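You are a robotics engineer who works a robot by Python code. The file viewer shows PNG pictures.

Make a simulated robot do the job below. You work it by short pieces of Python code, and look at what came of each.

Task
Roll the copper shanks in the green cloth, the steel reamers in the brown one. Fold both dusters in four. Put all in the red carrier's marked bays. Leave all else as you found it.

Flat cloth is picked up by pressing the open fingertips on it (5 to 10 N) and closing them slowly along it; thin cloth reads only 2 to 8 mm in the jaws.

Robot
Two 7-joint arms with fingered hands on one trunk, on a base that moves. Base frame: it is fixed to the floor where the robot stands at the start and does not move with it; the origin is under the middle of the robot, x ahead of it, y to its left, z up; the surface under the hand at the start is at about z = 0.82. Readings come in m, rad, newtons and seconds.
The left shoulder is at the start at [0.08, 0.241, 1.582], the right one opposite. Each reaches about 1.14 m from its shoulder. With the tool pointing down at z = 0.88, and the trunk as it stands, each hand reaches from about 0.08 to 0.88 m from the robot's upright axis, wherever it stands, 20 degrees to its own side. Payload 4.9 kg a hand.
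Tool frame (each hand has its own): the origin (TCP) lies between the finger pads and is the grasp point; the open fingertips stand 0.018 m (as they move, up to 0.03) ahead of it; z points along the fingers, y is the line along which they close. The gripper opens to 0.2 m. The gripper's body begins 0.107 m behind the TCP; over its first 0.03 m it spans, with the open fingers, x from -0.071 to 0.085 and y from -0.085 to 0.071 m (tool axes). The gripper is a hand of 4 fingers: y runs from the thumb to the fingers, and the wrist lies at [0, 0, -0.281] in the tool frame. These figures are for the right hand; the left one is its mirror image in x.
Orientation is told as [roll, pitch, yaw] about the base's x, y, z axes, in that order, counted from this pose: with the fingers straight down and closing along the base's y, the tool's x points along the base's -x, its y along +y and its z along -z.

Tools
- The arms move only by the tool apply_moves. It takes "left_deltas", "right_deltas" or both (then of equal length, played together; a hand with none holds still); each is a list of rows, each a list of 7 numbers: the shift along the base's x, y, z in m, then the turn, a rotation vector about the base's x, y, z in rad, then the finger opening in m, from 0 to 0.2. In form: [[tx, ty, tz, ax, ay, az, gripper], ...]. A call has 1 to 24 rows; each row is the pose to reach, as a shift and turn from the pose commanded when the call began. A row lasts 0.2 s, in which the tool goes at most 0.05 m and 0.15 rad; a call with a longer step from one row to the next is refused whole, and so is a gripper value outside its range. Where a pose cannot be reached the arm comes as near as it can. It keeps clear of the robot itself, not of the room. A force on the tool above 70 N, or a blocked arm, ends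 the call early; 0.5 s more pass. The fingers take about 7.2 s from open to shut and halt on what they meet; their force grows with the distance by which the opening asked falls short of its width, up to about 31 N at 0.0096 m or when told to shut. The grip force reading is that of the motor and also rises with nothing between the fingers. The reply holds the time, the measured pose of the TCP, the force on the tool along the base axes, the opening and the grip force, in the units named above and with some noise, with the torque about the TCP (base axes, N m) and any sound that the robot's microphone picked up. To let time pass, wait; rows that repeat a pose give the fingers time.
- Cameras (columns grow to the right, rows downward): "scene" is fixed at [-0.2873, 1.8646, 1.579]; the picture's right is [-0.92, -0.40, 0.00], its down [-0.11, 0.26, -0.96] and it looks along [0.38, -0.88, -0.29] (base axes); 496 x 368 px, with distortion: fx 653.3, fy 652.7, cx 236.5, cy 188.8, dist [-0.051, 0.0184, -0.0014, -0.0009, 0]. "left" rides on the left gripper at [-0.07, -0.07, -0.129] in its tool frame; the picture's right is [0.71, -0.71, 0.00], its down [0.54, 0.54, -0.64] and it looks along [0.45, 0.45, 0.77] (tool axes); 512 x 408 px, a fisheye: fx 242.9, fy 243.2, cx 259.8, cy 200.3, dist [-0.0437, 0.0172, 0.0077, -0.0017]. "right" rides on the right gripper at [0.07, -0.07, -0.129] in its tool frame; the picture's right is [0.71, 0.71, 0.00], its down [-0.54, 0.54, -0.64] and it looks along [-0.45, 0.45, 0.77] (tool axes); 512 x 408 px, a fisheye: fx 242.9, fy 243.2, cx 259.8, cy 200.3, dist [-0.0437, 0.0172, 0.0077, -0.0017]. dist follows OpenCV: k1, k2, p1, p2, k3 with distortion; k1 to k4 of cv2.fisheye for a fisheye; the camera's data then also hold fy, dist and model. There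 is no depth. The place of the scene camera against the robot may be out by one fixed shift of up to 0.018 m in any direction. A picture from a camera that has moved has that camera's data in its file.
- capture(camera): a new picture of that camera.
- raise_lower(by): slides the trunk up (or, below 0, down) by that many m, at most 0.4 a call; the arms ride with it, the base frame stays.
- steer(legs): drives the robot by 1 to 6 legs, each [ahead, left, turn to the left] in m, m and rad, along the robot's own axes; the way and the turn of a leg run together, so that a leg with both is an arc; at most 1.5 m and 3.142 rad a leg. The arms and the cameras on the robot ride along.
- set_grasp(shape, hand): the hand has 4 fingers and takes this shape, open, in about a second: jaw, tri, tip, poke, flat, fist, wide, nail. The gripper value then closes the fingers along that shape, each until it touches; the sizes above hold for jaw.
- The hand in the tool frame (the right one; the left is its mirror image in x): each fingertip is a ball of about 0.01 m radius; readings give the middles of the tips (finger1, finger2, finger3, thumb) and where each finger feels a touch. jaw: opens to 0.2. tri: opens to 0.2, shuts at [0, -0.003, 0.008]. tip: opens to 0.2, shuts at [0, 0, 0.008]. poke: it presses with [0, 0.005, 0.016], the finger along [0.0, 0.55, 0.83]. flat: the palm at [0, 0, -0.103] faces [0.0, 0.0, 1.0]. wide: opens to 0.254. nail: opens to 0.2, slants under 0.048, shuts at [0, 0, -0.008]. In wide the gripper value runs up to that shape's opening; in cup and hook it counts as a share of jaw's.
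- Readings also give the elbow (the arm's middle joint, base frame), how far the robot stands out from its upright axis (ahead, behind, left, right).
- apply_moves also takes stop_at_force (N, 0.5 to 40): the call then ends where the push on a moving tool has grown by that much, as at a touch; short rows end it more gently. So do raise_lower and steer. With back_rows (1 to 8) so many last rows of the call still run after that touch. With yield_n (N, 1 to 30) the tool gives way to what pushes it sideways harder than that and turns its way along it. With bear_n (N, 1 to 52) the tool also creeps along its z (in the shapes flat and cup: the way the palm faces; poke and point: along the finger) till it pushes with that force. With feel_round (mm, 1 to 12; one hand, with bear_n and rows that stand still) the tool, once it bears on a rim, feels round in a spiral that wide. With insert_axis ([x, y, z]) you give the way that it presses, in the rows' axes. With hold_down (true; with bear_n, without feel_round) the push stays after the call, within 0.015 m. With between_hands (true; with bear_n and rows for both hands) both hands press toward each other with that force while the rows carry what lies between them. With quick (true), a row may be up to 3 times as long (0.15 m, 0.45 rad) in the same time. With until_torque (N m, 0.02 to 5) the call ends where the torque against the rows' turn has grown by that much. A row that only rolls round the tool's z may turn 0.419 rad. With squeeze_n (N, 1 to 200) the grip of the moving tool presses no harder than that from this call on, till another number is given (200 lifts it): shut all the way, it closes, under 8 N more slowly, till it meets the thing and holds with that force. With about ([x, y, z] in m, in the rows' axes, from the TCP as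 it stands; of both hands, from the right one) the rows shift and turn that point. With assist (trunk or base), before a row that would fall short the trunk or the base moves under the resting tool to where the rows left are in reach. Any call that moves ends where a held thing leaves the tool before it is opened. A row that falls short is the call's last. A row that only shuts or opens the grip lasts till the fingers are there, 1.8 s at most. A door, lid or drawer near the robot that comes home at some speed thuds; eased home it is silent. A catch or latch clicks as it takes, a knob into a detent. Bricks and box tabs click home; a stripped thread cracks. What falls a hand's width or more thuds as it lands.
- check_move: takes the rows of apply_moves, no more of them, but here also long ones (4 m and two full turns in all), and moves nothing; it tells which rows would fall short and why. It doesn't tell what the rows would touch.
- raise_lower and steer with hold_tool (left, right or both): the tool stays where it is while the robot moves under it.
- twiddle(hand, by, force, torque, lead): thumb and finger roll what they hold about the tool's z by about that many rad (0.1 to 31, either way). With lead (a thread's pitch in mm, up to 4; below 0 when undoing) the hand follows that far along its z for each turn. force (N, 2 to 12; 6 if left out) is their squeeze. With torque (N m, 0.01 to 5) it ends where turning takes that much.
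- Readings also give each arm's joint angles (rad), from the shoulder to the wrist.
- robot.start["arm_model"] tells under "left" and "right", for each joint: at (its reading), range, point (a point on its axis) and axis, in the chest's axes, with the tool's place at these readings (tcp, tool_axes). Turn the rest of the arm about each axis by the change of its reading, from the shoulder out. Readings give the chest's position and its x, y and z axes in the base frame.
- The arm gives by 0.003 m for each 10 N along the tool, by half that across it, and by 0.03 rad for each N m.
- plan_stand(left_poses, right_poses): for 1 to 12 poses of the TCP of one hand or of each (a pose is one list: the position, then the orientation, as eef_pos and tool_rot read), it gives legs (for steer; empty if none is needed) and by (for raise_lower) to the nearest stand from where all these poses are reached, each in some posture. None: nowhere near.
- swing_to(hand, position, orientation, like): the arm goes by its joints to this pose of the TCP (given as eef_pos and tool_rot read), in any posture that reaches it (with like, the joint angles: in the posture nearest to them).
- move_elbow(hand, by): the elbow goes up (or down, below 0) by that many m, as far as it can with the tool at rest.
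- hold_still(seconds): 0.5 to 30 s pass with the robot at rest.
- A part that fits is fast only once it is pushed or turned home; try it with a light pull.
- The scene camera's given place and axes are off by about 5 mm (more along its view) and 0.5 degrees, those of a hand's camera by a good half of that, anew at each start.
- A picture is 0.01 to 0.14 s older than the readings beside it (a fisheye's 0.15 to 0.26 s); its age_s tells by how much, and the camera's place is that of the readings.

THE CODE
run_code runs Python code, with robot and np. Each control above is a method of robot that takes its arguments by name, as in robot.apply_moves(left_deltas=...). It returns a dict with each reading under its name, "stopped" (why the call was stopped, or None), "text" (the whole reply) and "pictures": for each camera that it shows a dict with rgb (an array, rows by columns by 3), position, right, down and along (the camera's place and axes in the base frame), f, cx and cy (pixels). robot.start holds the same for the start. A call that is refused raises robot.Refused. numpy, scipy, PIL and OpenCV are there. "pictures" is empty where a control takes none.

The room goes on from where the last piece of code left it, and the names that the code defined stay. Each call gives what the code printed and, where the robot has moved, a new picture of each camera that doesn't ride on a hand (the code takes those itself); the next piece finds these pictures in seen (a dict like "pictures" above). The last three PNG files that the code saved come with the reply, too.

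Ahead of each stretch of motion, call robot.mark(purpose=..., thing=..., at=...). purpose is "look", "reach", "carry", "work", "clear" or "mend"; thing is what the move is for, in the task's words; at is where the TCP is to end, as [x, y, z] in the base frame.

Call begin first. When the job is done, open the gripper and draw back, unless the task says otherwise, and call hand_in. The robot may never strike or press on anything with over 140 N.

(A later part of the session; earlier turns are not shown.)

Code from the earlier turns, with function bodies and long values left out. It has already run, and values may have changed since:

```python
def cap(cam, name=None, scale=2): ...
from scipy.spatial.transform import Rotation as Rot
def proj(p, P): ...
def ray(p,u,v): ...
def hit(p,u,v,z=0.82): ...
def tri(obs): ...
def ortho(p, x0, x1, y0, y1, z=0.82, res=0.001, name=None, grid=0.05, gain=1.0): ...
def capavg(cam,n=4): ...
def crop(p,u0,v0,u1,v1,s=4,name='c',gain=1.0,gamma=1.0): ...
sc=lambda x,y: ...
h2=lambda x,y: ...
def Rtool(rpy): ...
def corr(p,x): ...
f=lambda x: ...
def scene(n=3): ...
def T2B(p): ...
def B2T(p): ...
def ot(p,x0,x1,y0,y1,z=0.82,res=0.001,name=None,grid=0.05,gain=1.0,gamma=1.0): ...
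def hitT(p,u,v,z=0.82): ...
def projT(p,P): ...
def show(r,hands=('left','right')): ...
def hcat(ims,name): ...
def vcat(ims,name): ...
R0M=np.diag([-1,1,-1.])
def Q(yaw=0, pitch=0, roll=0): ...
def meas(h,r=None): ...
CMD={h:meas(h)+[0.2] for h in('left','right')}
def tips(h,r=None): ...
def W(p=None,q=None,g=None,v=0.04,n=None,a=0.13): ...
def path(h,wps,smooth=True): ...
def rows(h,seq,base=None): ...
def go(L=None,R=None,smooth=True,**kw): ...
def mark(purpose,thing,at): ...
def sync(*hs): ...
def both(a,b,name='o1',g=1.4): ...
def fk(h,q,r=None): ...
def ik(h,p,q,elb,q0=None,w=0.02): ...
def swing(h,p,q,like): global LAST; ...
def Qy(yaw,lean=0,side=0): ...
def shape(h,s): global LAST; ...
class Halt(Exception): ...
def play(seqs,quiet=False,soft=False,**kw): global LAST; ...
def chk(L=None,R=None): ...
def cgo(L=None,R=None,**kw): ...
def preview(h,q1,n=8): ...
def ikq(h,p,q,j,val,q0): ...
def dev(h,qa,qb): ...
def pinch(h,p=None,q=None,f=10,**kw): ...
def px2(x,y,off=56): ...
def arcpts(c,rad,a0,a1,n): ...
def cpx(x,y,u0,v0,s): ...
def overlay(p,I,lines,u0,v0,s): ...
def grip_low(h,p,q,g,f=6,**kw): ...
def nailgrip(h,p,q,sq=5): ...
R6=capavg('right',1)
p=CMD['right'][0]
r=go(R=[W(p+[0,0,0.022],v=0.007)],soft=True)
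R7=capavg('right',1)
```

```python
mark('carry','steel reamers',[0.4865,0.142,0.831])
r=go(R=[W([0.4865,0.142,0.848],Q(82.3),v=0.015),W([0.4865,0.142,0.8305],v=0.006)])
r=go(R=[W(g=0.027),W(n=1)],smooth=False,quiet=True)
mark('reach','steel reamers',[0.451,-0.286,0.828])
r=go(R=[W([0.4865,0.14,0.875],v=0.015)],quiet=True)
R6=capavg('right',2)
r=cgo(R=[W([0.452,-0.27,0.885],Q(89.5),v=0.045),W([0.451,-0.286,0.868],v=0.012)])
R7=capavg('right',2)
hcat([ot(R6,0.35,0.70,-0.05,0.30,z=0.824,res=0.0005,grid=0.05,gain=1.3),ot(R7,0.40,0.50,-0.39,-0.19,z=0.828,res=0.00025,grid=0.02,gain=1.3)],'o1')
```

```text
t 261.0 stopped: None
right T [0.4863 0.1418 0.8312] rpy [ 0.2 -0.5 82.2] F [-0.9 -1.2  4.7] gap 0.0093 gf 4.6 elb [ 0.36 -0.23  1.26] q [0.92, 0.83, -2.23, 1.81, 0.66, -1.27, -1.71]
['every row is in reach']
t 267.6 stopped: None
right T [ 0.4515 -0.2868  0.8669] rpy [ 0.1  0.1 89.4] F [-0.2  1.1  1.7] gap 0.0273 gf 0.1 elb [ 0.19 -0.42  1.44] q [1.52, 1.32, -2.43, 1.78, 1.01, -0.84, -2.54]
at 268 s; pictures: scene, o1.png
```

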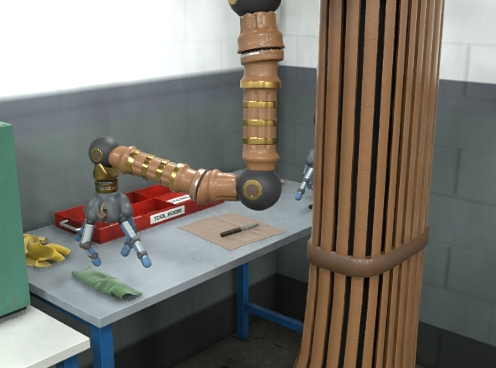

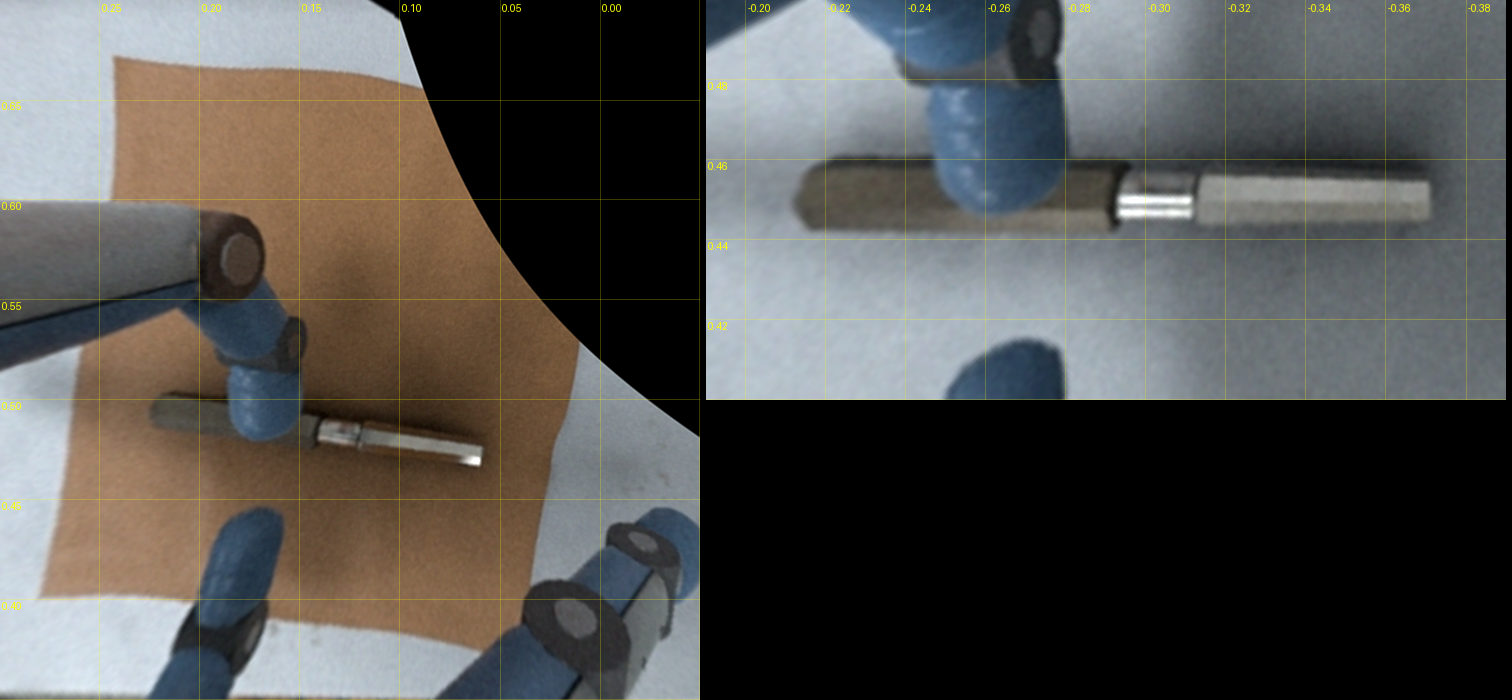

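```python
sync('right')
r=nailgrip('right',[0.4508,-0.2857],Q(89.5))
p=CMD['right'][0]
mark('carry','steel reamers',[0.5122,0.1385,0.842])
r=go(R=[W(p+[0,0,0.024],v=0.008)]); print(r.get('right_touch'))
r=cgo(R=[W([0.456,-0.26,0.872],v=0.015),W([0.512,0.115,0.878],Q(82.3),v=0.035),W([0.5122,0.1385,0.856],v=0.012),W([0.5122,0.1385,0.8425],v=0.005)])
print(r.get('right_touch'))
R6=capavg('right',1)
r=go(R=[W(g=0.022),W(n=1)],smooth=False,quiet=True)
r=go(R=[W([0.51,0.135,0.875],v=0.015)],quiet=True)
R7=capavg('right',2)
hcat([crop(R6,56,0,456,330,2,'o1',1.3),ot(R7,0.35,0.70,-0.05,0.30,z=0.826,res=0.0005,grid=0.05,gain=1.3)],'o1')
```

```text
t 270.4 stopped: None
right T [ 0.4502 -0.2858  0.8268] rpy [ 0.1  0.1 89.4] F [-1.7  1.6  1.8] gap 0.0273 gf 0.0 elb [ 0.19 -0.41  1.41] q [1.5, 1.25, -2.46, 1.69, 0.99, -0.8, -2.56]
[[0.4485, -0.4305, 0.839], [0.4275, -0.2853, 0.8342], [0.4521, -0.1393, 0.8394], [0.4733, -0.2861, 0.835]] None
t 272.8 stopped: None
right T [ 0.4504 -0.2857  0.8275] rpy [ 0.1  0.  89.4] F [-1.7  0.3  3.9] gap 0.0101 gf 5.1 elb [ 0.19 -0.41  1.41] q [1.5, 1.25, -2.45, 1.68, 0.99, -0.8, -2.56]
[[0.449, -0.4148, 0.8288], [0.4353, -0.285, 0.8352], [0.4517, -0.1562, 0.8277], [0.4649, -0.2858, 0.8354]] [[0.1299, 0.0003, 0.0072], [-0.0006, 0.0072, -0.0022], [-0.1284, 0.0002, 0.0066], [-0.0005, -0.0074, -0.0013]]
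t 273.8 stopped: None
right T [ 0.4497 -0.2858  0.8503] rpy [ 0.1  0.2 89.3] F [ 0.2  0.9 -4.2] gap 0.0099 gf 4.9 elb [ 0.19 -0.41  1.43] q [1.51, 1.3, -2.44, 1.74, 1.0, -0.83, -2.54]
[None, [-0.0026, 0.0088, -0.0015], None, [-0.0012, -0.0079, -0.0012]]
['every row is in reach']
t 278.6 stopped: None
right T [0.5125 0.1384 0.8411] rpy [-0.1  0.  82.5] F [-0.1  1.2 -1.4] gap 0.0093 gf 4.1 elb [ 0.34 -0.22  1.25] q [0.95, 0.78, -2.15, 1.79, 0.65, -1.34, -1.82]
[None, [-0.0018, 0.0094, -0.0013], None, [-0.0016, -0.0067, 0.0008]]
at 281 s; pictures: scene, o1.png
```

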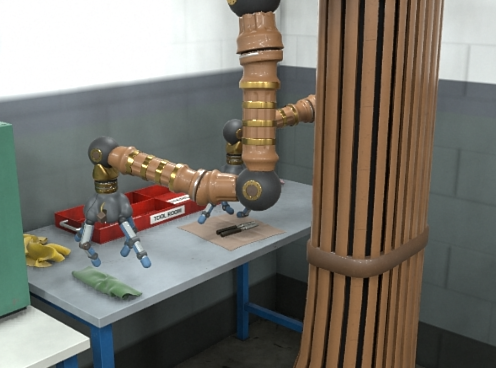

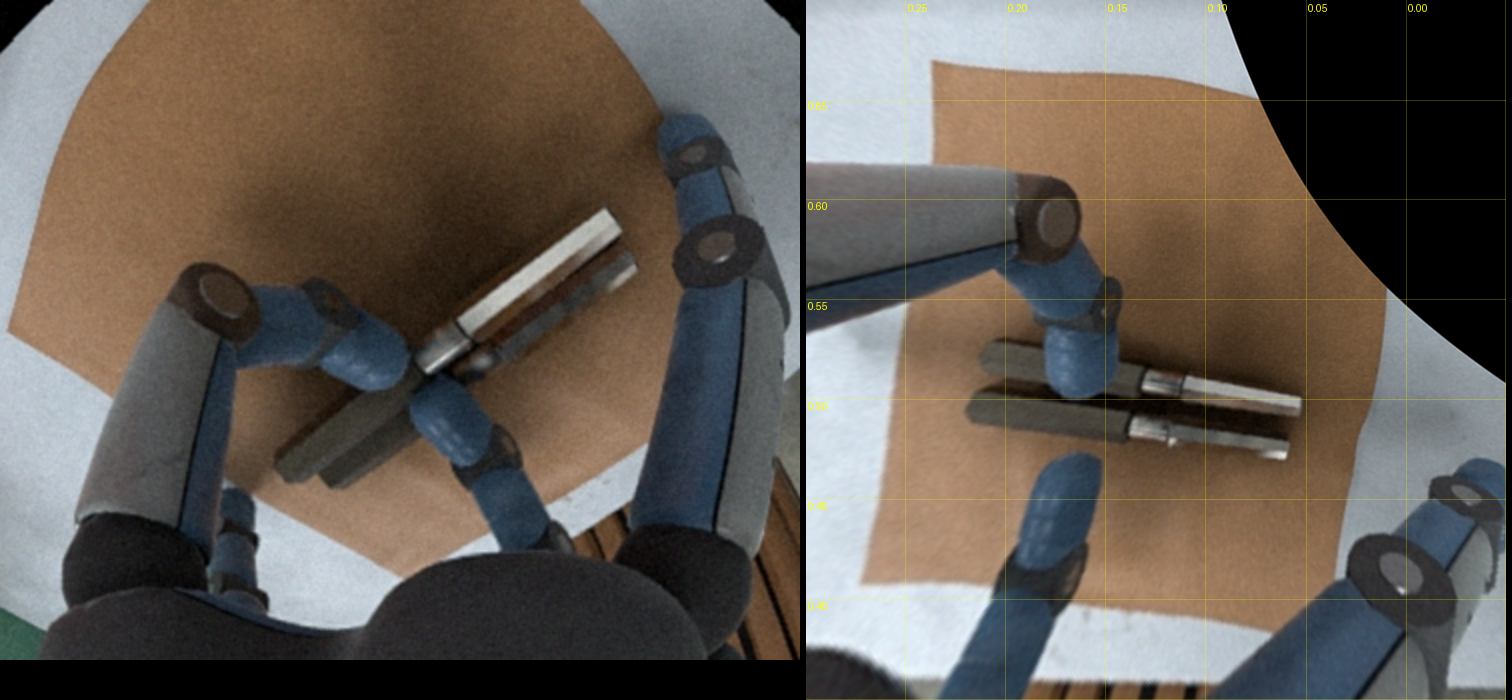

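```python
mark('reach','brown cloth',[0.413,0.244,0.846])
r=go(R=[W([0.47,0.06,0.905],Q(60),0.045,n=5)],quiet=True,squeeze_n=200)
shape('left','jaw'); shape('right','jaw'); sync()
Lw=[W([0.43,0.30,0.90],Q(-183),0.085,n=20),W([0.413,0.244,0.847],g=0.037,n=10)]
Rw=[W([0.41,0.0,0.90],Q(-12),0.085,n=20),W([0.39,0.04,0.865],g=0.037,n=10)]
r=cgo(Lw,Rw,squeeze_n=200)
L6=capavg('left',1); R6=capavg('right',1)
hcat([ot(L6,0.35,0.56,0.0,0.31,z=0.822,res=0.0004,grid=0.02,gain=1.4),ot(R6,0.35,0.56,-0.02,0.29,z=0.822,res=0.0004,grid=0.02,gain=1.3)],'o1')
```

```text
['every row is in reach']
t 292.1 stopped: None
left T [0.4129 0.243  0.8471] rpy [-2.000e-01  1.000e-01  1.771e+02] F [-0.1  0.8  0. ] gap 0.0371 gf 0.0 elb [0.09 0.51 1.13] q [-0.6, -0.21, -0.1, 1.86, -0.02, -1.65, -0.92]
right T [0.3898 0.0402 0.8651] rpy [  0.2   0.4 -11.9] F [-0.7  1.2  1. ] gap 0.0374 gf 0.1 elb [ 0.17 -0.3   1.25] q [1.56, 0.81, -2.5, 2.09, 0.46, -1.41, -0.33]
at 292 s; pictures: scene, o1.png
```

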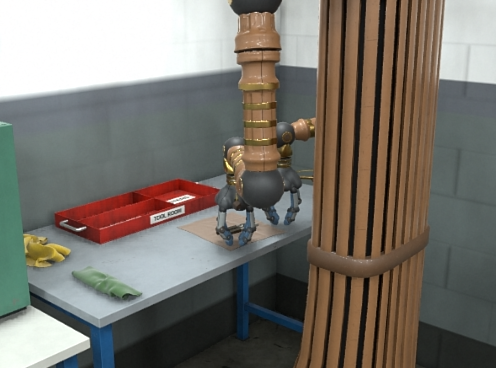

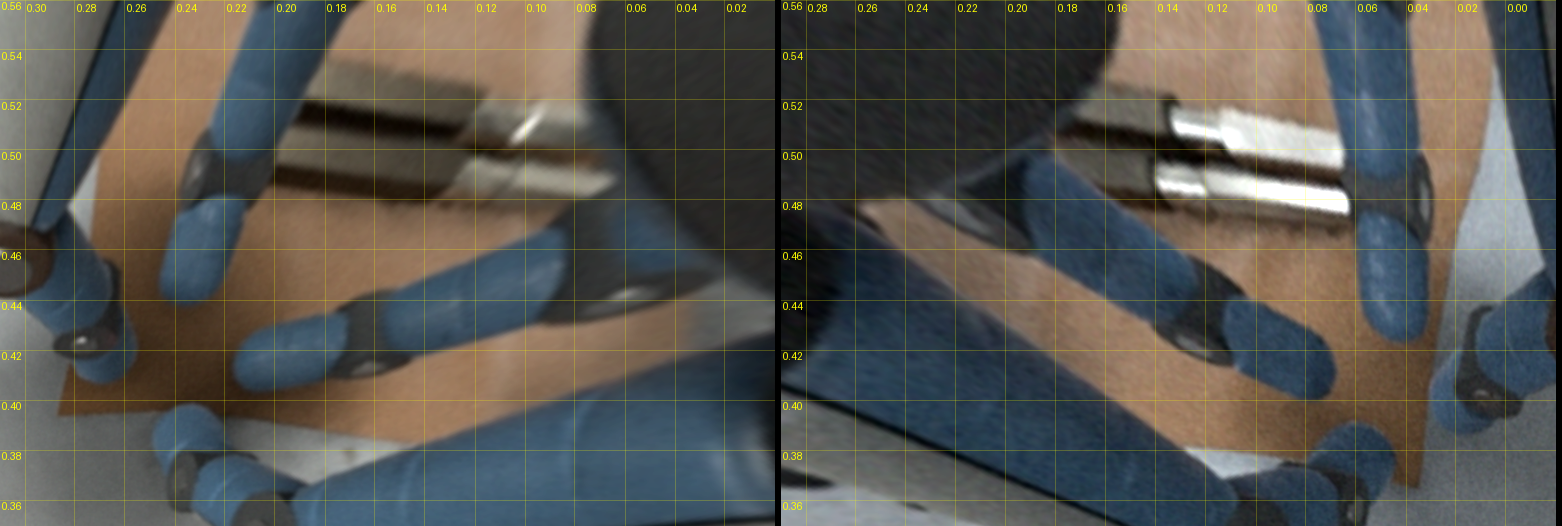

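```python
sync()
r=go(L=[W([0.406,0.254,0.844],n=2)],quiet=True)
r=pinch('left',[0.406,0.254,0.8425])
r=cgo(L=[W([0.407,0.25,0.85],Q(-183,0,-8),n=2),W([0.408,0.241,0.852],Q(-185,0,-22),n=3)],R=[W(n=2),W([0.386,0.06,0.854],n=3)])
R6=capavg('right',1); L6=capavg('left',1)
hcat([crop(L6,56,0,456,330,2,'o1',1.5),ot(R6,0.35,0.56,-0.02,0.29,z=0.822,res=0.0004,grid=0.02,gain=1.3)],'o1')
```

```text
pressed [0.4067 0.2542 0.8398] [-1.4  0.1  9.4] None
t 296.8 stopped: None
left T [0.407  0.2538 0.8401] rpy [-1.000e-01  2.000e-01  1.772e+02] F [-0.3  0.1 11.3] gap 0.0012 gf 30.8 elb [0.09 0.52 1.14] q [-0.6, -0.23, -0.1, 1.87, -0.03, -1.63, -0.93]
['every row is in reach']
t 298.3 stopped: None
left T [0.4075 0.2416 0.8532] rpy [ 21.8   1.7 174.9] F [-2.7  0.2 -0.3] gap 0.0012 gf 30.5 elb [0.04 0.54 1.15] q [-0.51, -0.34, 0.02, 1.94, 0.35, -1.42, -1.19]
right T [0.3864 0.0605 0.8541] rpy [  0.2   0.4 -11.9] F [ 0.5 -1.3  1. ] gap 0.0368 gf 0.1 elb [ 0.17 -0.28  1.24] q [1.53, 0.77, -2.52, 2.06, 0.43, -1.41, -0.3]
at 299 s; pictures: scene, o1.png
```

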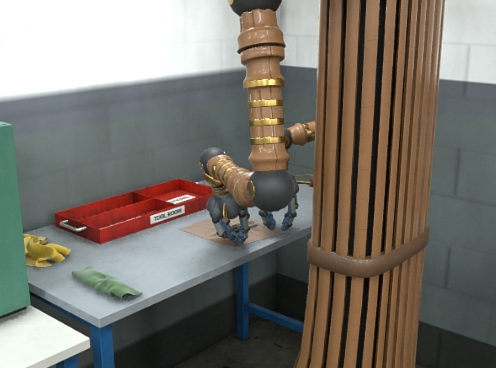

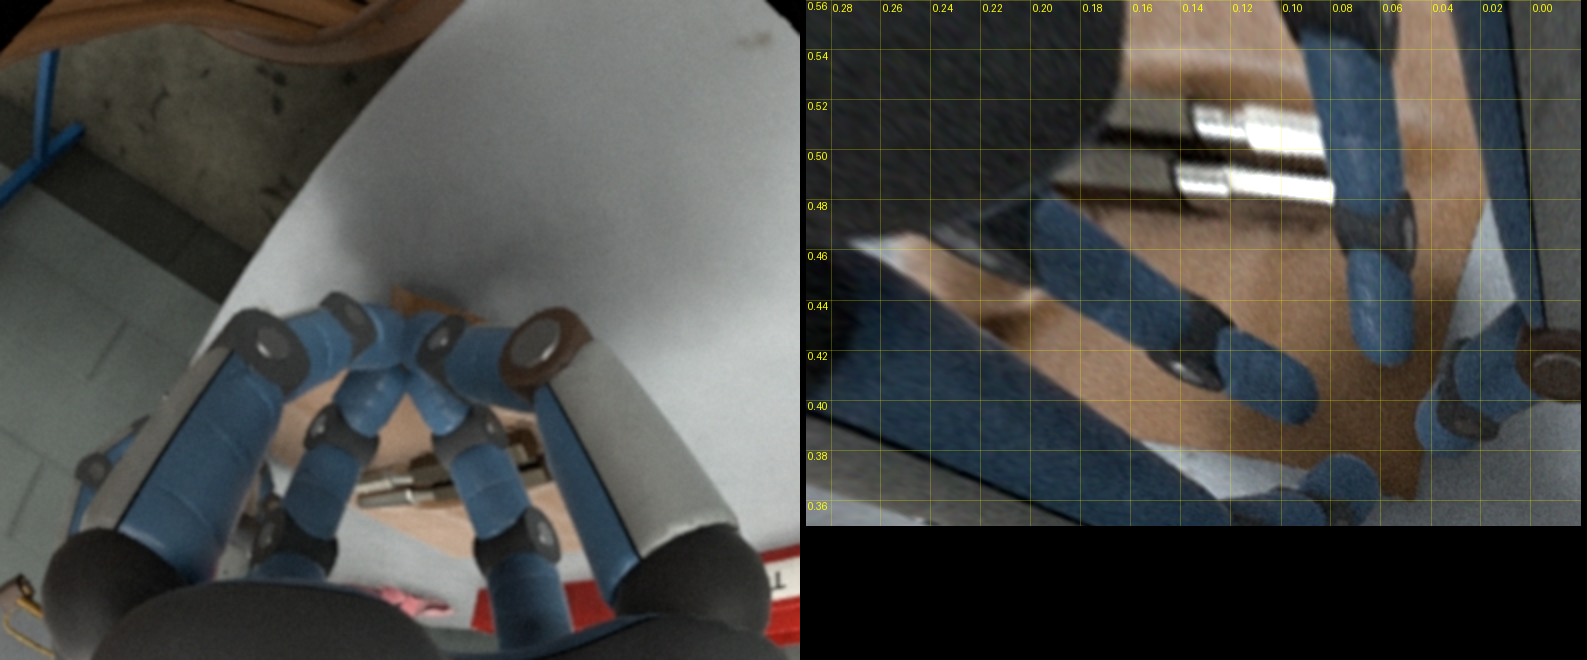

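```python
sync('right')
r=cgo(R=[W([0.380,0.075,0.845],n=3)],quiet=True)
r=pinch('right',[0.380,0.075,0.8425]); show(r,['left'])
eL=np.array([0.991,-0.135]); eW=np.array([0.135,0.991]); O=np.array([0.478,0.142])
def cp(s,w,z): return np.r_[O+s*eL+w*eW,z]
arc=arcpts((0.0,0.829),0.078,155,90,4)+arcpts((0.0,0.843),0.064,65,40,2)+[(0.051,0.862),(0.052,0.851)]
Lw=[W(cp(s,0.089,z),Q(-187,0,-20),n=2) for i,(s,z) in enumerate(arc)]
Rw=[W(cp(s,-0.080,z),Q(-9,0,min(14,4*i+4)),n=2) for i,(s,z) in enumerate(arc)]
mark('work','brown cloth',cp(0.052,0.089,0.851))
if r['left_grip_force']>20 and r['right_grip_force']>20:
    r=cgo(Lw,Rw)
L5=capavg('left',1); R4=capavg('right',1)
both(L5,R4,g=1.4)
```

```text
['every row is in reach']
pressed [0.38   0.075  0.8394] [-0.9 -0.4  9.9] [None, None, None, [-0.0023, -0.0301, 0.0195]]
t 306.2 stopped: None
right T [0.38   0.076  0.8411] rpy [  0.1   0.2 -11.9] F [-0.7  2.4  6.7] gap 0.0 gf 31.1 elb [ 0.18 -0.27  1.23] q [1.49, 0.75, -2.53, 2.04, 0.41, -1.4, -0.26]
t 306.2 stopped: None
left T [0.4075 0.2418 0.8529] rpy [ 21.8   1.7 175. ] F [-3.   0.2 -0.2] gap 0.0012 gf 30.7 elb [0.04 0.54 1.15] q [-0.51, -0.34, 0.02, 1.94, 0.35, -1.42, -1.19]
['every row is in reach']
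t 309.9 stopped: None
left T [0.5408 0.2233 0.8517] rpy [ 20.    2.3 173.2] F [-1.8  0.7  0. ] gap 0.0012 gf 31.4 elb [0.16 0.48 1.13] q [-0.48, -0.05, 0.09, 1.68, 0.33, -1.5, -1.3]
right T [0.5185 0.0544 0.8503] rpy [13.7  2.3 -8.7] F [-1.4 -1.2  2.5] gap 0.0 gf 31.3 elb [ 0.23 -0.28  1.25] q [1.38, 0.78, -2.19, 1.82, 0.81, -1.18, -0.65]
at 310 s; pictures: scene, o1.png
```

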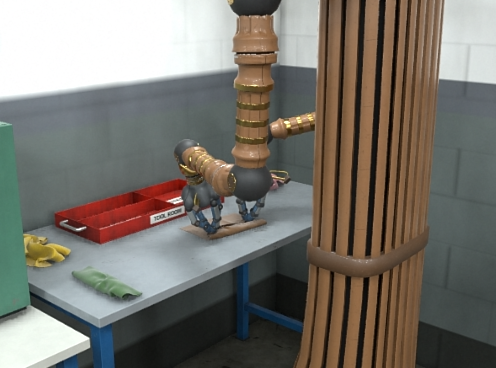

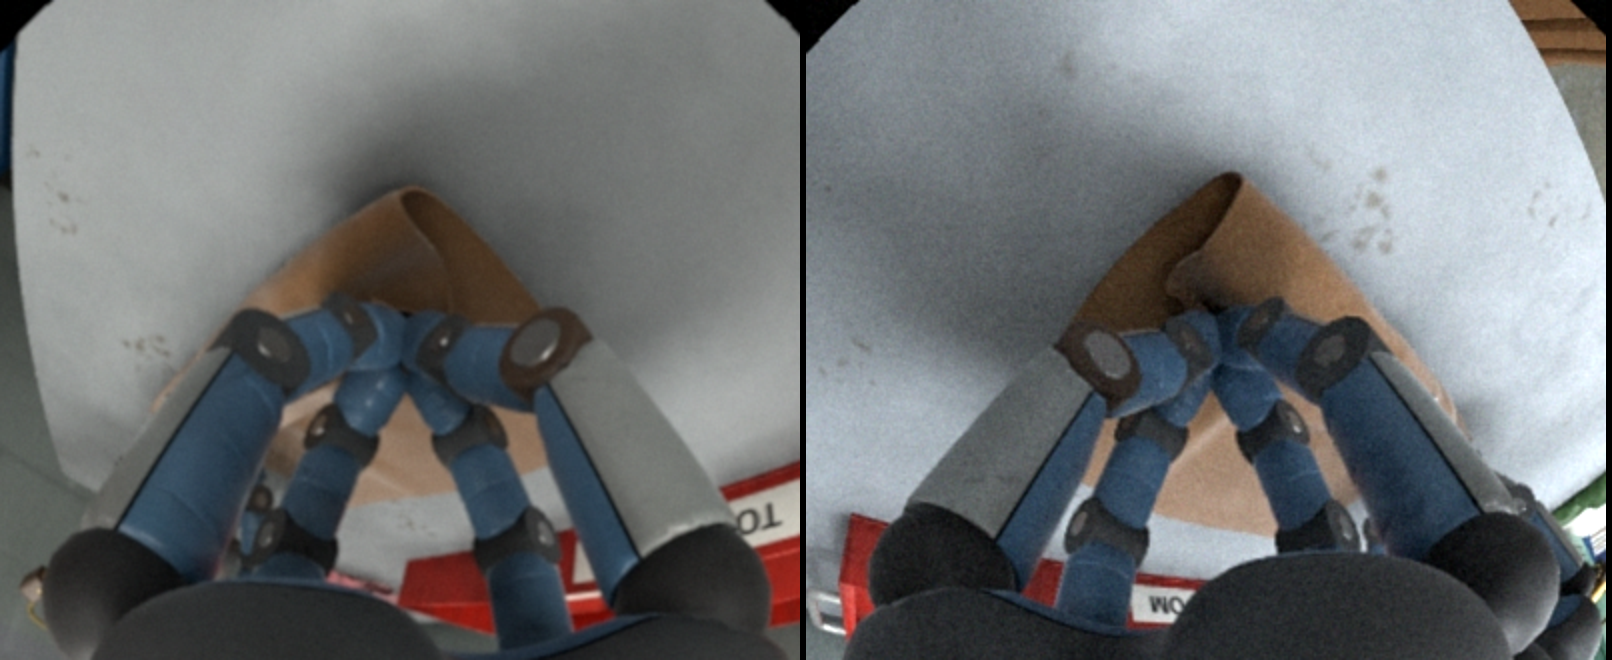

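```python
sync()
r=go(L=[W(cp(0.060,0.092,0.848),n=2),W(g=0.03,n=1)],R=[W(cp(0.060,-0.084,0.847),n=2),W(g=0.03,n=1)],smooth=False,quiet=True)
mark('reach','brown cloth',[0.655,0.21,0.846])
r=cgo(L=[W(cp(0.066,0.104,0.88),g=0.04,n=3),W([0.62,0.235,0.885],Q(-184),n=4)],R=[W(cp(0.066,-0.096,0.88),g=0.04,n=3),W([0.60,0.01,0.885],Q(-10),n=4)])
L6=capavg('left',2); R6=capavg('right',2)
hcat([ot(L6,0.43,0.70,-0.02,0.29,z=0.823,res=0.0004,grid=0.02,gain=1.5),ot(R6,0.43,0.70,-0.03,0.28,z=0.823,res=0.0004,grid=0.02,gain=1.3)],'o1')
```

```text
['every row is in reach']
t 316.9 stopped: None
left T [0.6198 0.2356 0.8855] rpy [1.000e-01 1.000e-01 1.761e+02] F [-0.2  1.2  1.1] gap 0.0397 gf 0.1 elb [0.25 0.43 1.15] q [-0.51, 0.18, 0.04, 1.53, -0.0, -1.71, -1.16]
right T [0.6001 0.0101 0.8855] rpy [  0.   0. -10.] F [0.4 0.2 1.3] gap 0.0412 gf 0.0 elb [ 0.31 -0.27  1.27] q [1.14, 0.83, -1.98, 1.74, 0.76, -1.4, -0.56]
at 317 s; pictures: scene, o1.png
```

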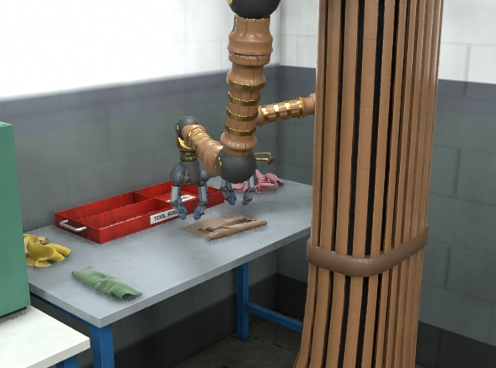

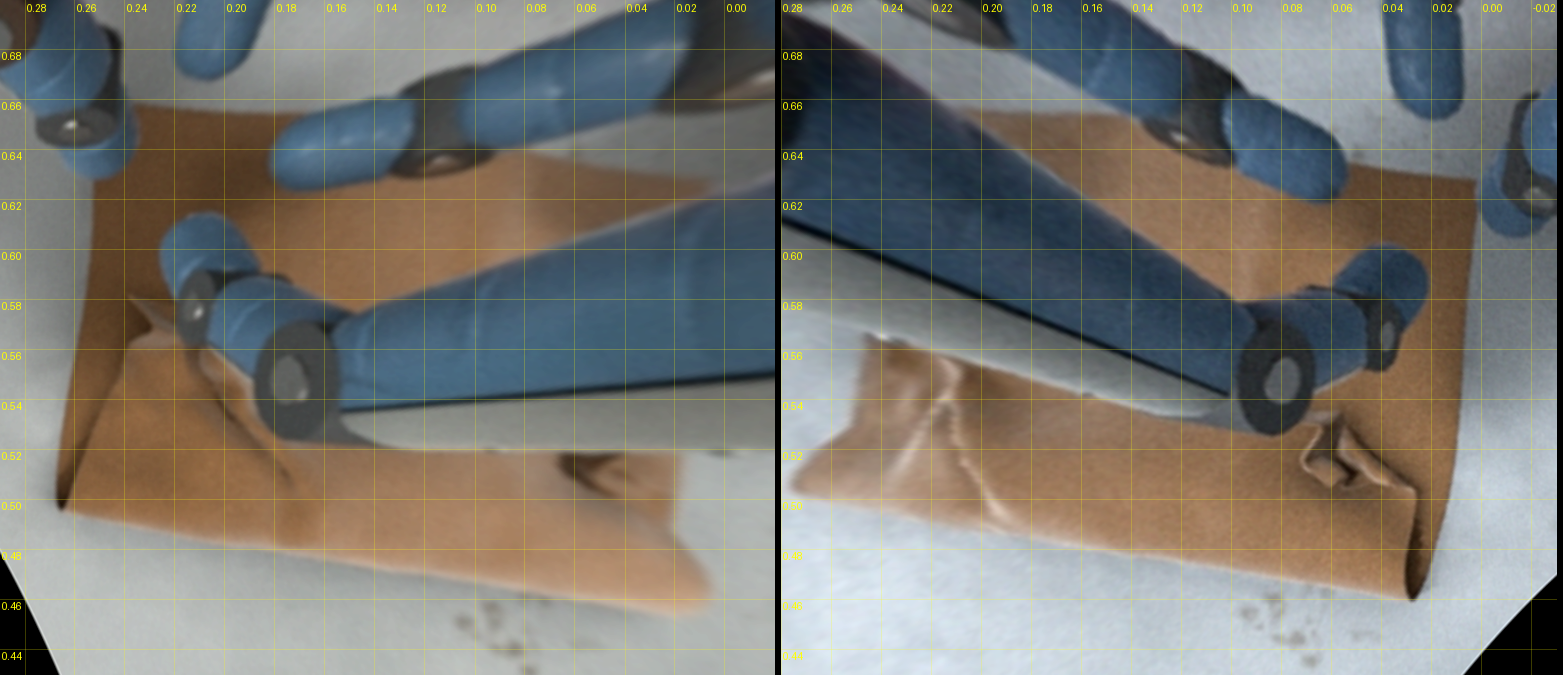

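```python
sync()
r=cgo(L=[W([0.645,0.2205,0.856],n=3),W([0.645,0.2205,0.844],n=2)],quiet=True)
r=pinch('left',[0.645,0.2205,0.8425])
r=cgo(L=[W([0.643,0.217,0.85],Q(-184,0,-8),n=2),W([0.638,0.208,0.852],Q(-186,0,-23),n=3)],R=[W(n=1),W([0.618,0.032,0.856],n=4)])
R6=capavg('right',1); L6=capavg('left',1)
hcat([crop(L6,56,0,456,330,2,'o1',1.5),ot(R6,0.50,0.70,-0.03,0.25,z=0.822,res=0.0004,grid=0.02,gain=1.3)],'o1')
```

```text
['every row is in reach']
pressed [0.6459 0.2204 0.8398] [-1.9  2.2 10.3] None
t 322.0 stopped: None
left T [0.646  0.2201 0.8409] rpy [  0.    0.  176.1] F [-1.   0.5  7. ] gap 0.0038 gf 31.2 elb [0.28 0.41 1.16] q [-0.51, 0.26, 0.03, 1.32, -0.01, -1.58, -1.16]
['every row is in reach']
t 323.7 stopped: None
left T [0.6373 0.208  0.8516] rpy [ 22.7   2.5 174.2] F [-2.4  0.6 -0.3] gap 0.0038 gf 31.1 elb [0.24 0.45 1.15] q [-0.43, 0.15, 0.12, 1.44, 0.36, -1.46, -1.38]
right T [0.6178 0.0315 0.856 ] rpy [  0.    0.1 -10. ] F [-0.  -0.6  1.7] gap 0.0412 gf 0.2 elb [ 0.33 -0.24  1.26] q [1.05, 0.79, -1.94, 1.63, 0.74, -1.36, -0.57]
at 324 s; pictures: scene, o1.png
```

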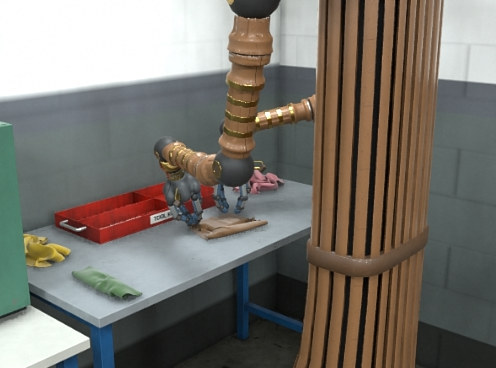

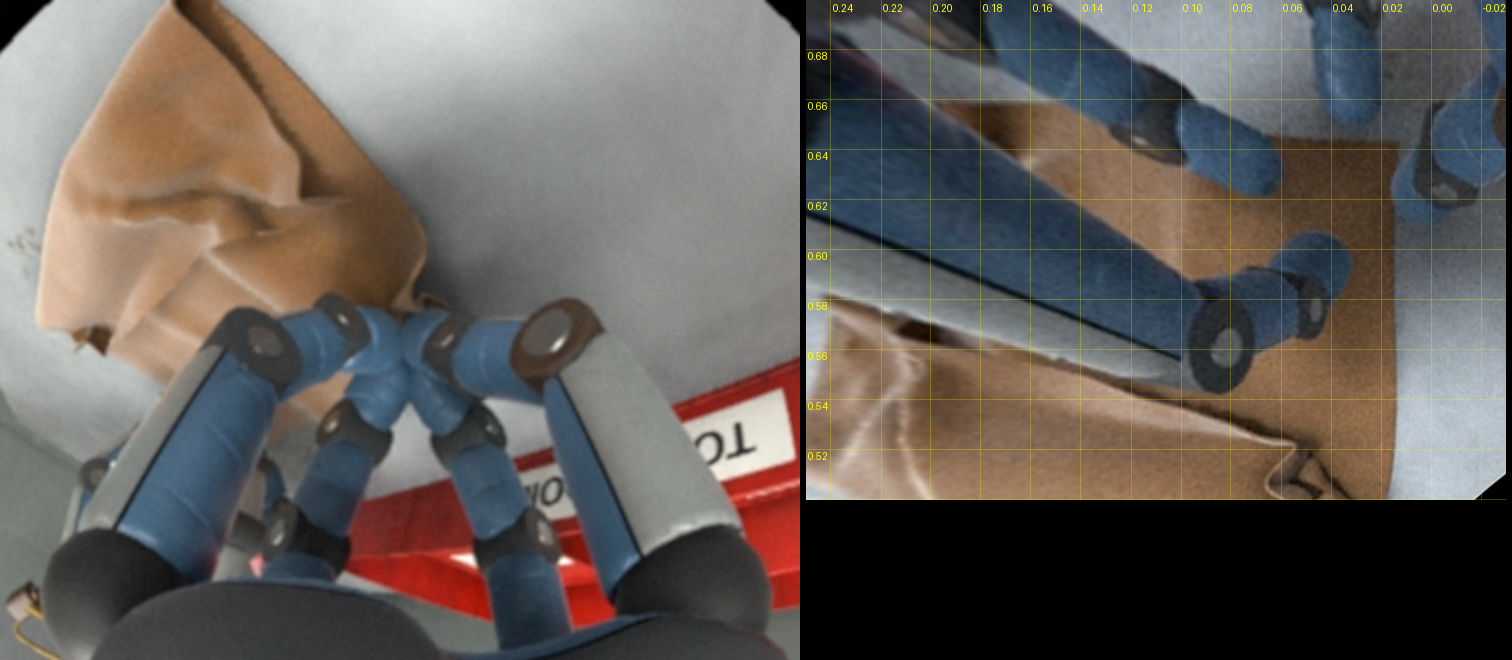

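```python
sync('right')
r=cgo(R=[W([0.631,0.044,0.845],Q(-4),n=3)],quiet=True)
r=pinch('right',[0.631,0.044,0.8425]); show(r,['left'])
arc=arcpts((0.042,0.829),0.109,22,90,4)+arcpts((0.042,0.847),0.092,112,160,3)+[(-0.051,0.85)]
Lw=[W(cp(s-0.002,0.088,z),Q(-187,0,-21),n=2) for i,(s,z) in enumerate(arc)]
Rw=[W(cp(s+0.002,-0.076,z),Q(-7,0,min(15,4*i+4)),n=2) for i,(s,z) in enumerate(arc)]
mark('work','brown cloth',cp(-0.053,0.088,0.85))
if r['left_grip_force']>20 and r['right_grip_force']>20:
    r=cgo(Lw,Rw)
L5=capavg('left',1); R4=capavg('right',1)
both(L5,R4,g=1.4)
```

```text
['every row is in reach']
pressed [0.6316 0.0447 0.8394] [-0.6  1.4 10. ] [None, None, [-0.0285, -0.0025, 0.0193], [-0.0024, -0.0311, 0.0187]]
t 328.6 stopped: None
right T [0.6316 0.0441 0.8397] rpy [-0.1 -0.2 -4.1] F [-0.1  1.2  8.4] gap 0.002 gf 31.1 elb [ 0.34 -0.23  1.26] q [0.97, 0.79, -1.92, 1.55, 0.75, -1.31, -0.66]
t 328.6 stopped: None
left T [0.6371 0.208  0.8514] rpy [ 22.7   2.5 174.2] F [-2.2 -0.2  0.2] gap 0.0038 gf 31.0 elb [0.24 0.45 1.15] q [-0.43, 0.15, 0.12, 1.44, 0.36, -1.46, -1.38]
['every row is in reach']
t 332.4 stopped: None
left T [0.4367 0.2357 0.8497] rpy [ 21.1   2.6 173.4] F [-1.2  0.5  0. ] gap 0.0038 gf 31.5 elb [0.07 0.53 1.14] q [-0.48, -0.28, 0.01, 1.88, 0.34, -1.43, -1.24]
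right T [0.4186 0.0734 0.8504] rpy [15.   2.  -6.8] F [-1.1  1.1  1.2] gap 0.002 gf 30.8 elb [ 0.17 -0.3   1.25] q [1.57, 0.82, -2.45, 2.0, 0.68, -1.13, -0.58]
at 333 s; pictures: scene, o1.png
```

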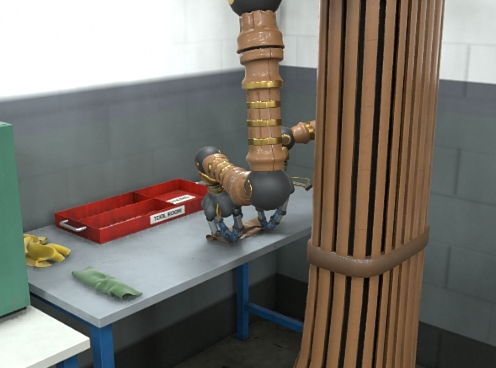

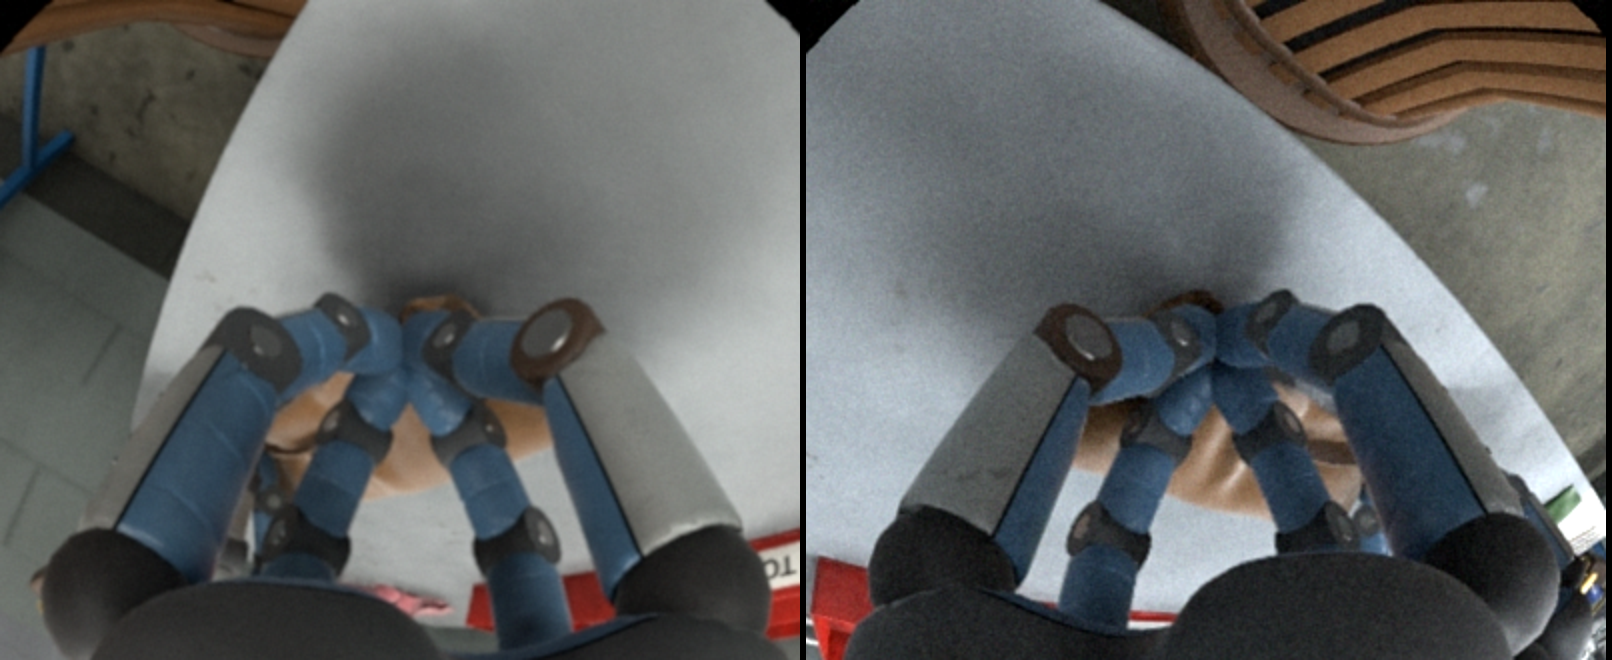

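```python
L5=capavg('left',3); R4=capavg('right',3); S4=scene(5)
hcat([crop(L5,160,150,350,270,4,'o1',1.6),crop(R4,170,150,360,270,4,'o1',1.4)],'o1')
hcat([ot(R4,0.38,0.58,0.0,0.29,z=0.835,res=0.0004,grid=0.02,gain=1.4),crop(S4,195,205,285,255,9,'o2')],'o2')
```

```text
at 336 s; pictures: o1.png, o2.png
```

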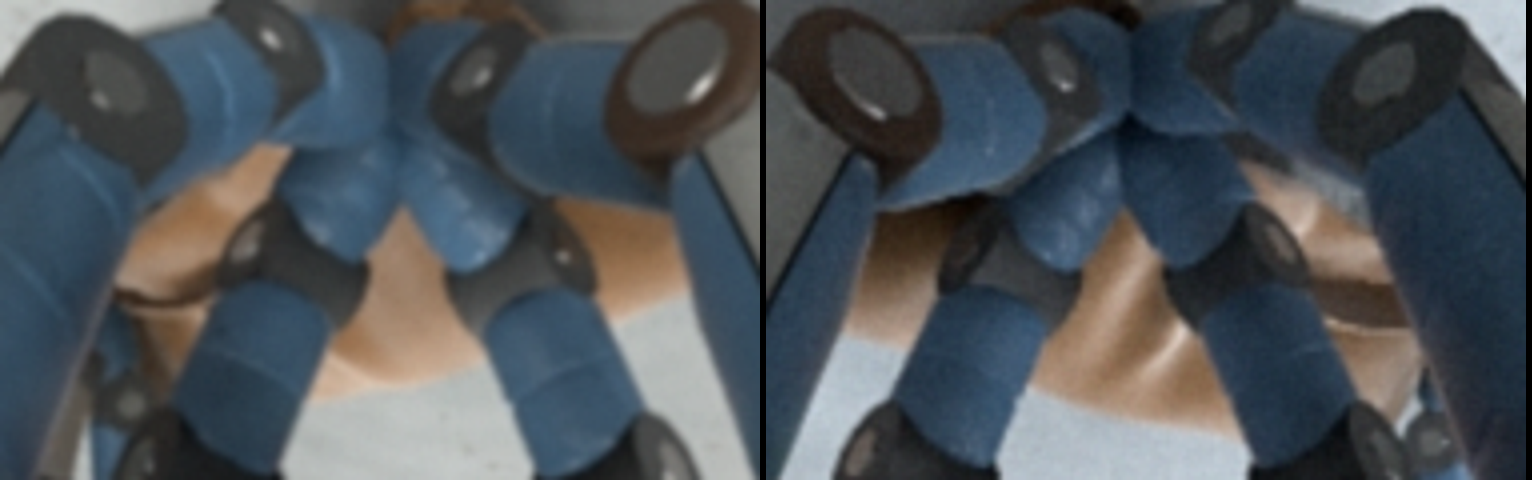

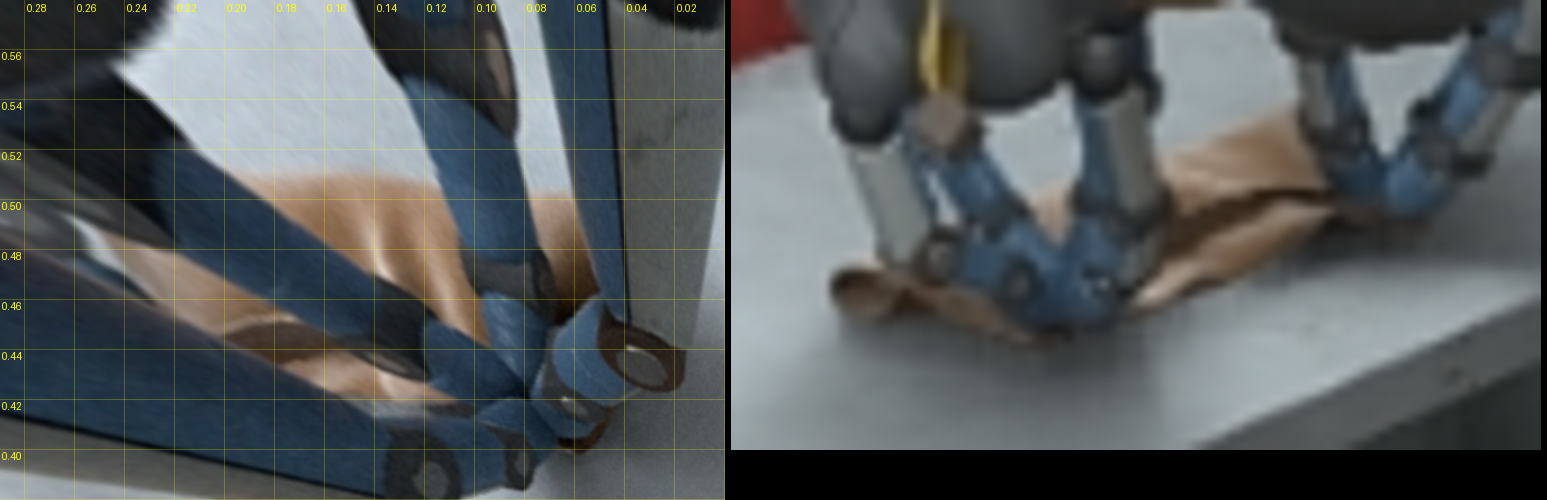

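```python
sync()
r=go(L=[W(cp(-0.056,0.098,0.848),n=3)],R=[W(cp(-0.052,-0.087,0.848),n=3)],quiet=True,soft=True)
mark('clear','brown cloth',[0.50,0.42,0.93])
r=go(L=[W(cp(-0.057,0.103,0.85),g=0.03,n=2)],R=[W(cp(-0.053,-0.092,0.85),g=0.03,n=2)],smooth=False,quiet=True)
r=cgo(L=[W(cp(-0.058,0.12,0.88),g=0.04,n=3),W([0.52,0.45,0.94],Q(-180),0.06,n=7)],R=[W(cp(-0.054,-0.108,0.88),g=0.04,n=3),W([0.47,0.09,0.915],Q(40),0.085,n=7)])
R6=capavg('right',2); S4=scene(4)
hcat([ot(R6,0.36,0.58,-0.02,0.30,z=0.83,res=0.0004,grid=0.02,gain=1.3),crop(S4,195,205,285,255,9,'o1')],'o1')
```

```text
['every row is in reach']
t 343.3 stopped: None
left T [0.5196 0.4506 0.9407] rpy [ -0.2   0.2 179.7] F [-1.1  0.3 -1.2] gap 0.0597 gf 0.1 elb [0.11 0.51 1.13] q [-0.41, -0.16, 0.28, 2.04, 0.04, -1.88, -1.42]
right T [0.4695 0.0903 0.9152] rpy [ 0.2 -0.1 40.3] F [ 0.2  0.9 -0.8] gap 0.0853 gf 0.1 elb [ 0.34 -0.29  1.31] q [1.07, 0.96, -2.26, 2.06, 0.7, -1.38, -0.97]
at 343 s; pictures: scene, o1.png
```

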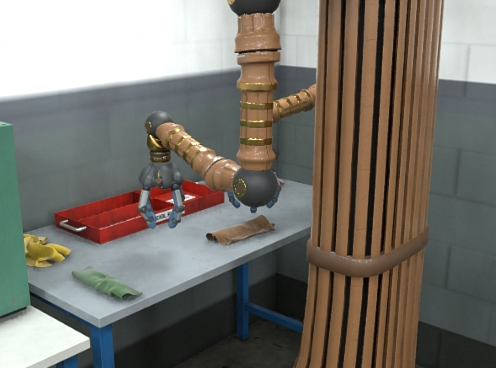

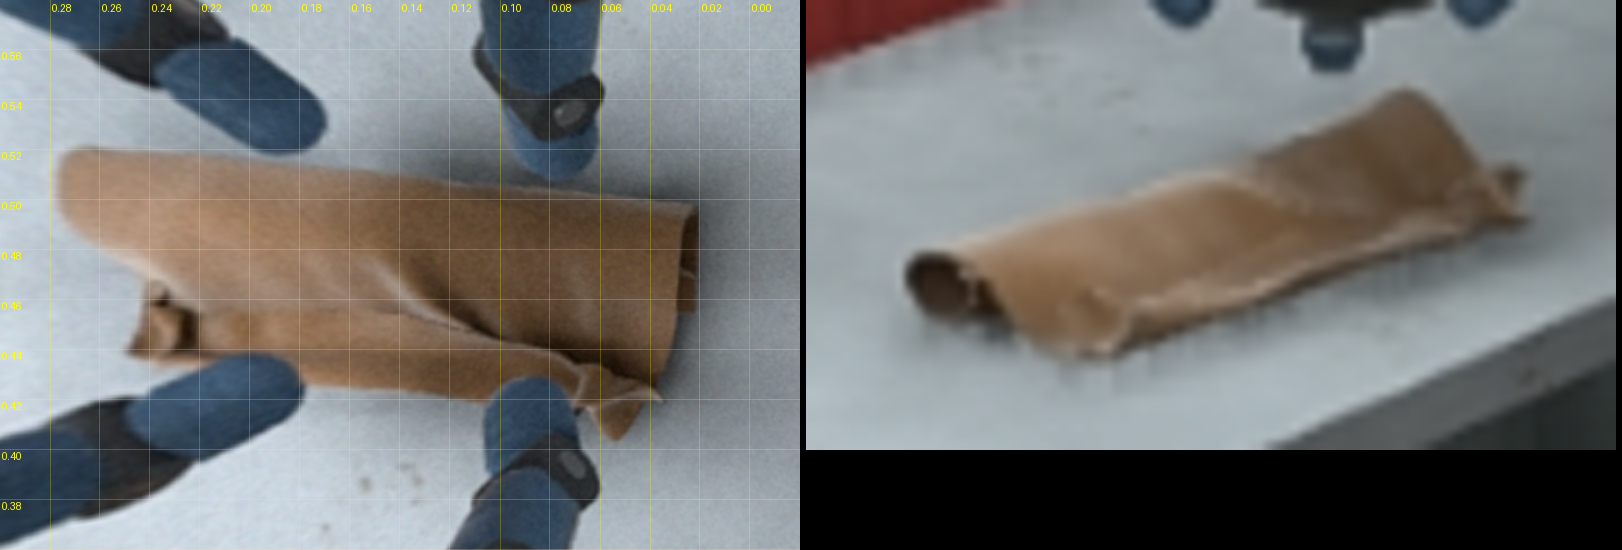

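```python
def Qa(yaw,axis_deg,ang):
    # yaw, then a lean of ang about the horizontal axis at axis_deg (table frame)
    a=np.radians(axis_deg); return Rot.from_rotvec(np.radians(ang)*np.array([np.cos(a),np.sin(a),0]))*Rot.from_rotvec([0,0,np.radians(yaw)])
def jawtips(g): r=g/2+0.01; return np.array([[r,0,.008],[0,r,.008],[-r,0,.008],[0,-r,.008]])
q=Qa(40,85,-15); g=0.15
T=jawtips(g)@(q.as_matrix()@R0M).T; low=T[np.argsort(T[:,2])[:2]].mean(0); print(T.round(3))
e=np.array([0.996,-0.087,0]); P0=np.array([0.447,0.142,0.8345])-low
sync('right')
mark('work','brown cloth',P0-0.07*e)
r=cgo(R=[W(P0+[0,0,0.025],q,g,n=11),W(P0+[0,0,0.002],v=0.008)],quiet=True)
r=go(R=[W(n=4)],bear_n=3,smooth=False); print(tips('right').round(3).tolist())
p=CMD['right'][0]
r=go(R=[W(p-0.072*e,v=0.007)],bear_n=3,smooth=False,soft=True); print(tips('right').round(3).tolist())
R5=capavg('right',1)
p=CMD['right'][0]
r=cgo(R=[W(p+[0,0,0.03],n=3),W([0.47,0.125,0.915],Q(70),0.17,n=6)])
R6=capavg('right',2); S4=scene(4)
hcat([ot(R6,0.34,0.58,-0.02,0.30,z=0.83,res=0.0004,grid=0.02,gain=1.3),crop(S4,195,205,285,255,9,'o1')],'o1')
```

```text
[[-0.061 -0.055 -0.023]
 [-0.051  0.065 -0.023]
 [ 0.065  0.055  0.008]
 [ 0.055 -0.065  0.008]]
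['every row is in reach']
t 347.6 stopped: None
right T [0.5033 0.1372 0.8586] rpy [-11.  -10.3  40.9] F [-0.7 -0.   0.4] gap 0.1453 gf 0.0 elb [ 0.34 -0.24  1.26] q [0.97, 0.84, -2.34, 1.94, 0.31, -1.33, -0.8]
[[0.443, 0.083, 0.836], [0.454, 0.201, 0.835], [0.568, 0.191, 0.866], [0.557, 0.072, 0.867]]
t 350.2 stopped: None
right T [0.4336 0.1442 0.8553] rpy [-10.4 -10.   40.7] F [ 1.8 -0.9 11.8] gap 0.1499 gf 0.0 elb [ 0.32 -0.24  1.25] q [1.01, 0.83, -2.47, 2.02, 0.23, -1.37, -0.69]
[[0.372, 0.089, 0.832], [0.383, 0.209, 0.833], [0.498, 0.198, 0.862], [0.488, 0.079, 0.863]]
['every row is in reach']
!! off right [ 0.0012 -0.0004 -0.0028]
t 352.6 stopped: None
right T [0.4712 0.1246 0.9122] rpy [-0.7 -0.8 70. ] F [-2.2  1.2 -0.5] gap 0.1691 gf 0.1 elb [ 0.42 -0.26  1.35] q [0.83, 1.09, -2.3, 2.05, 0.75, -1.24, -1.25]
at 353 s; pictures: scene, o1.png
```

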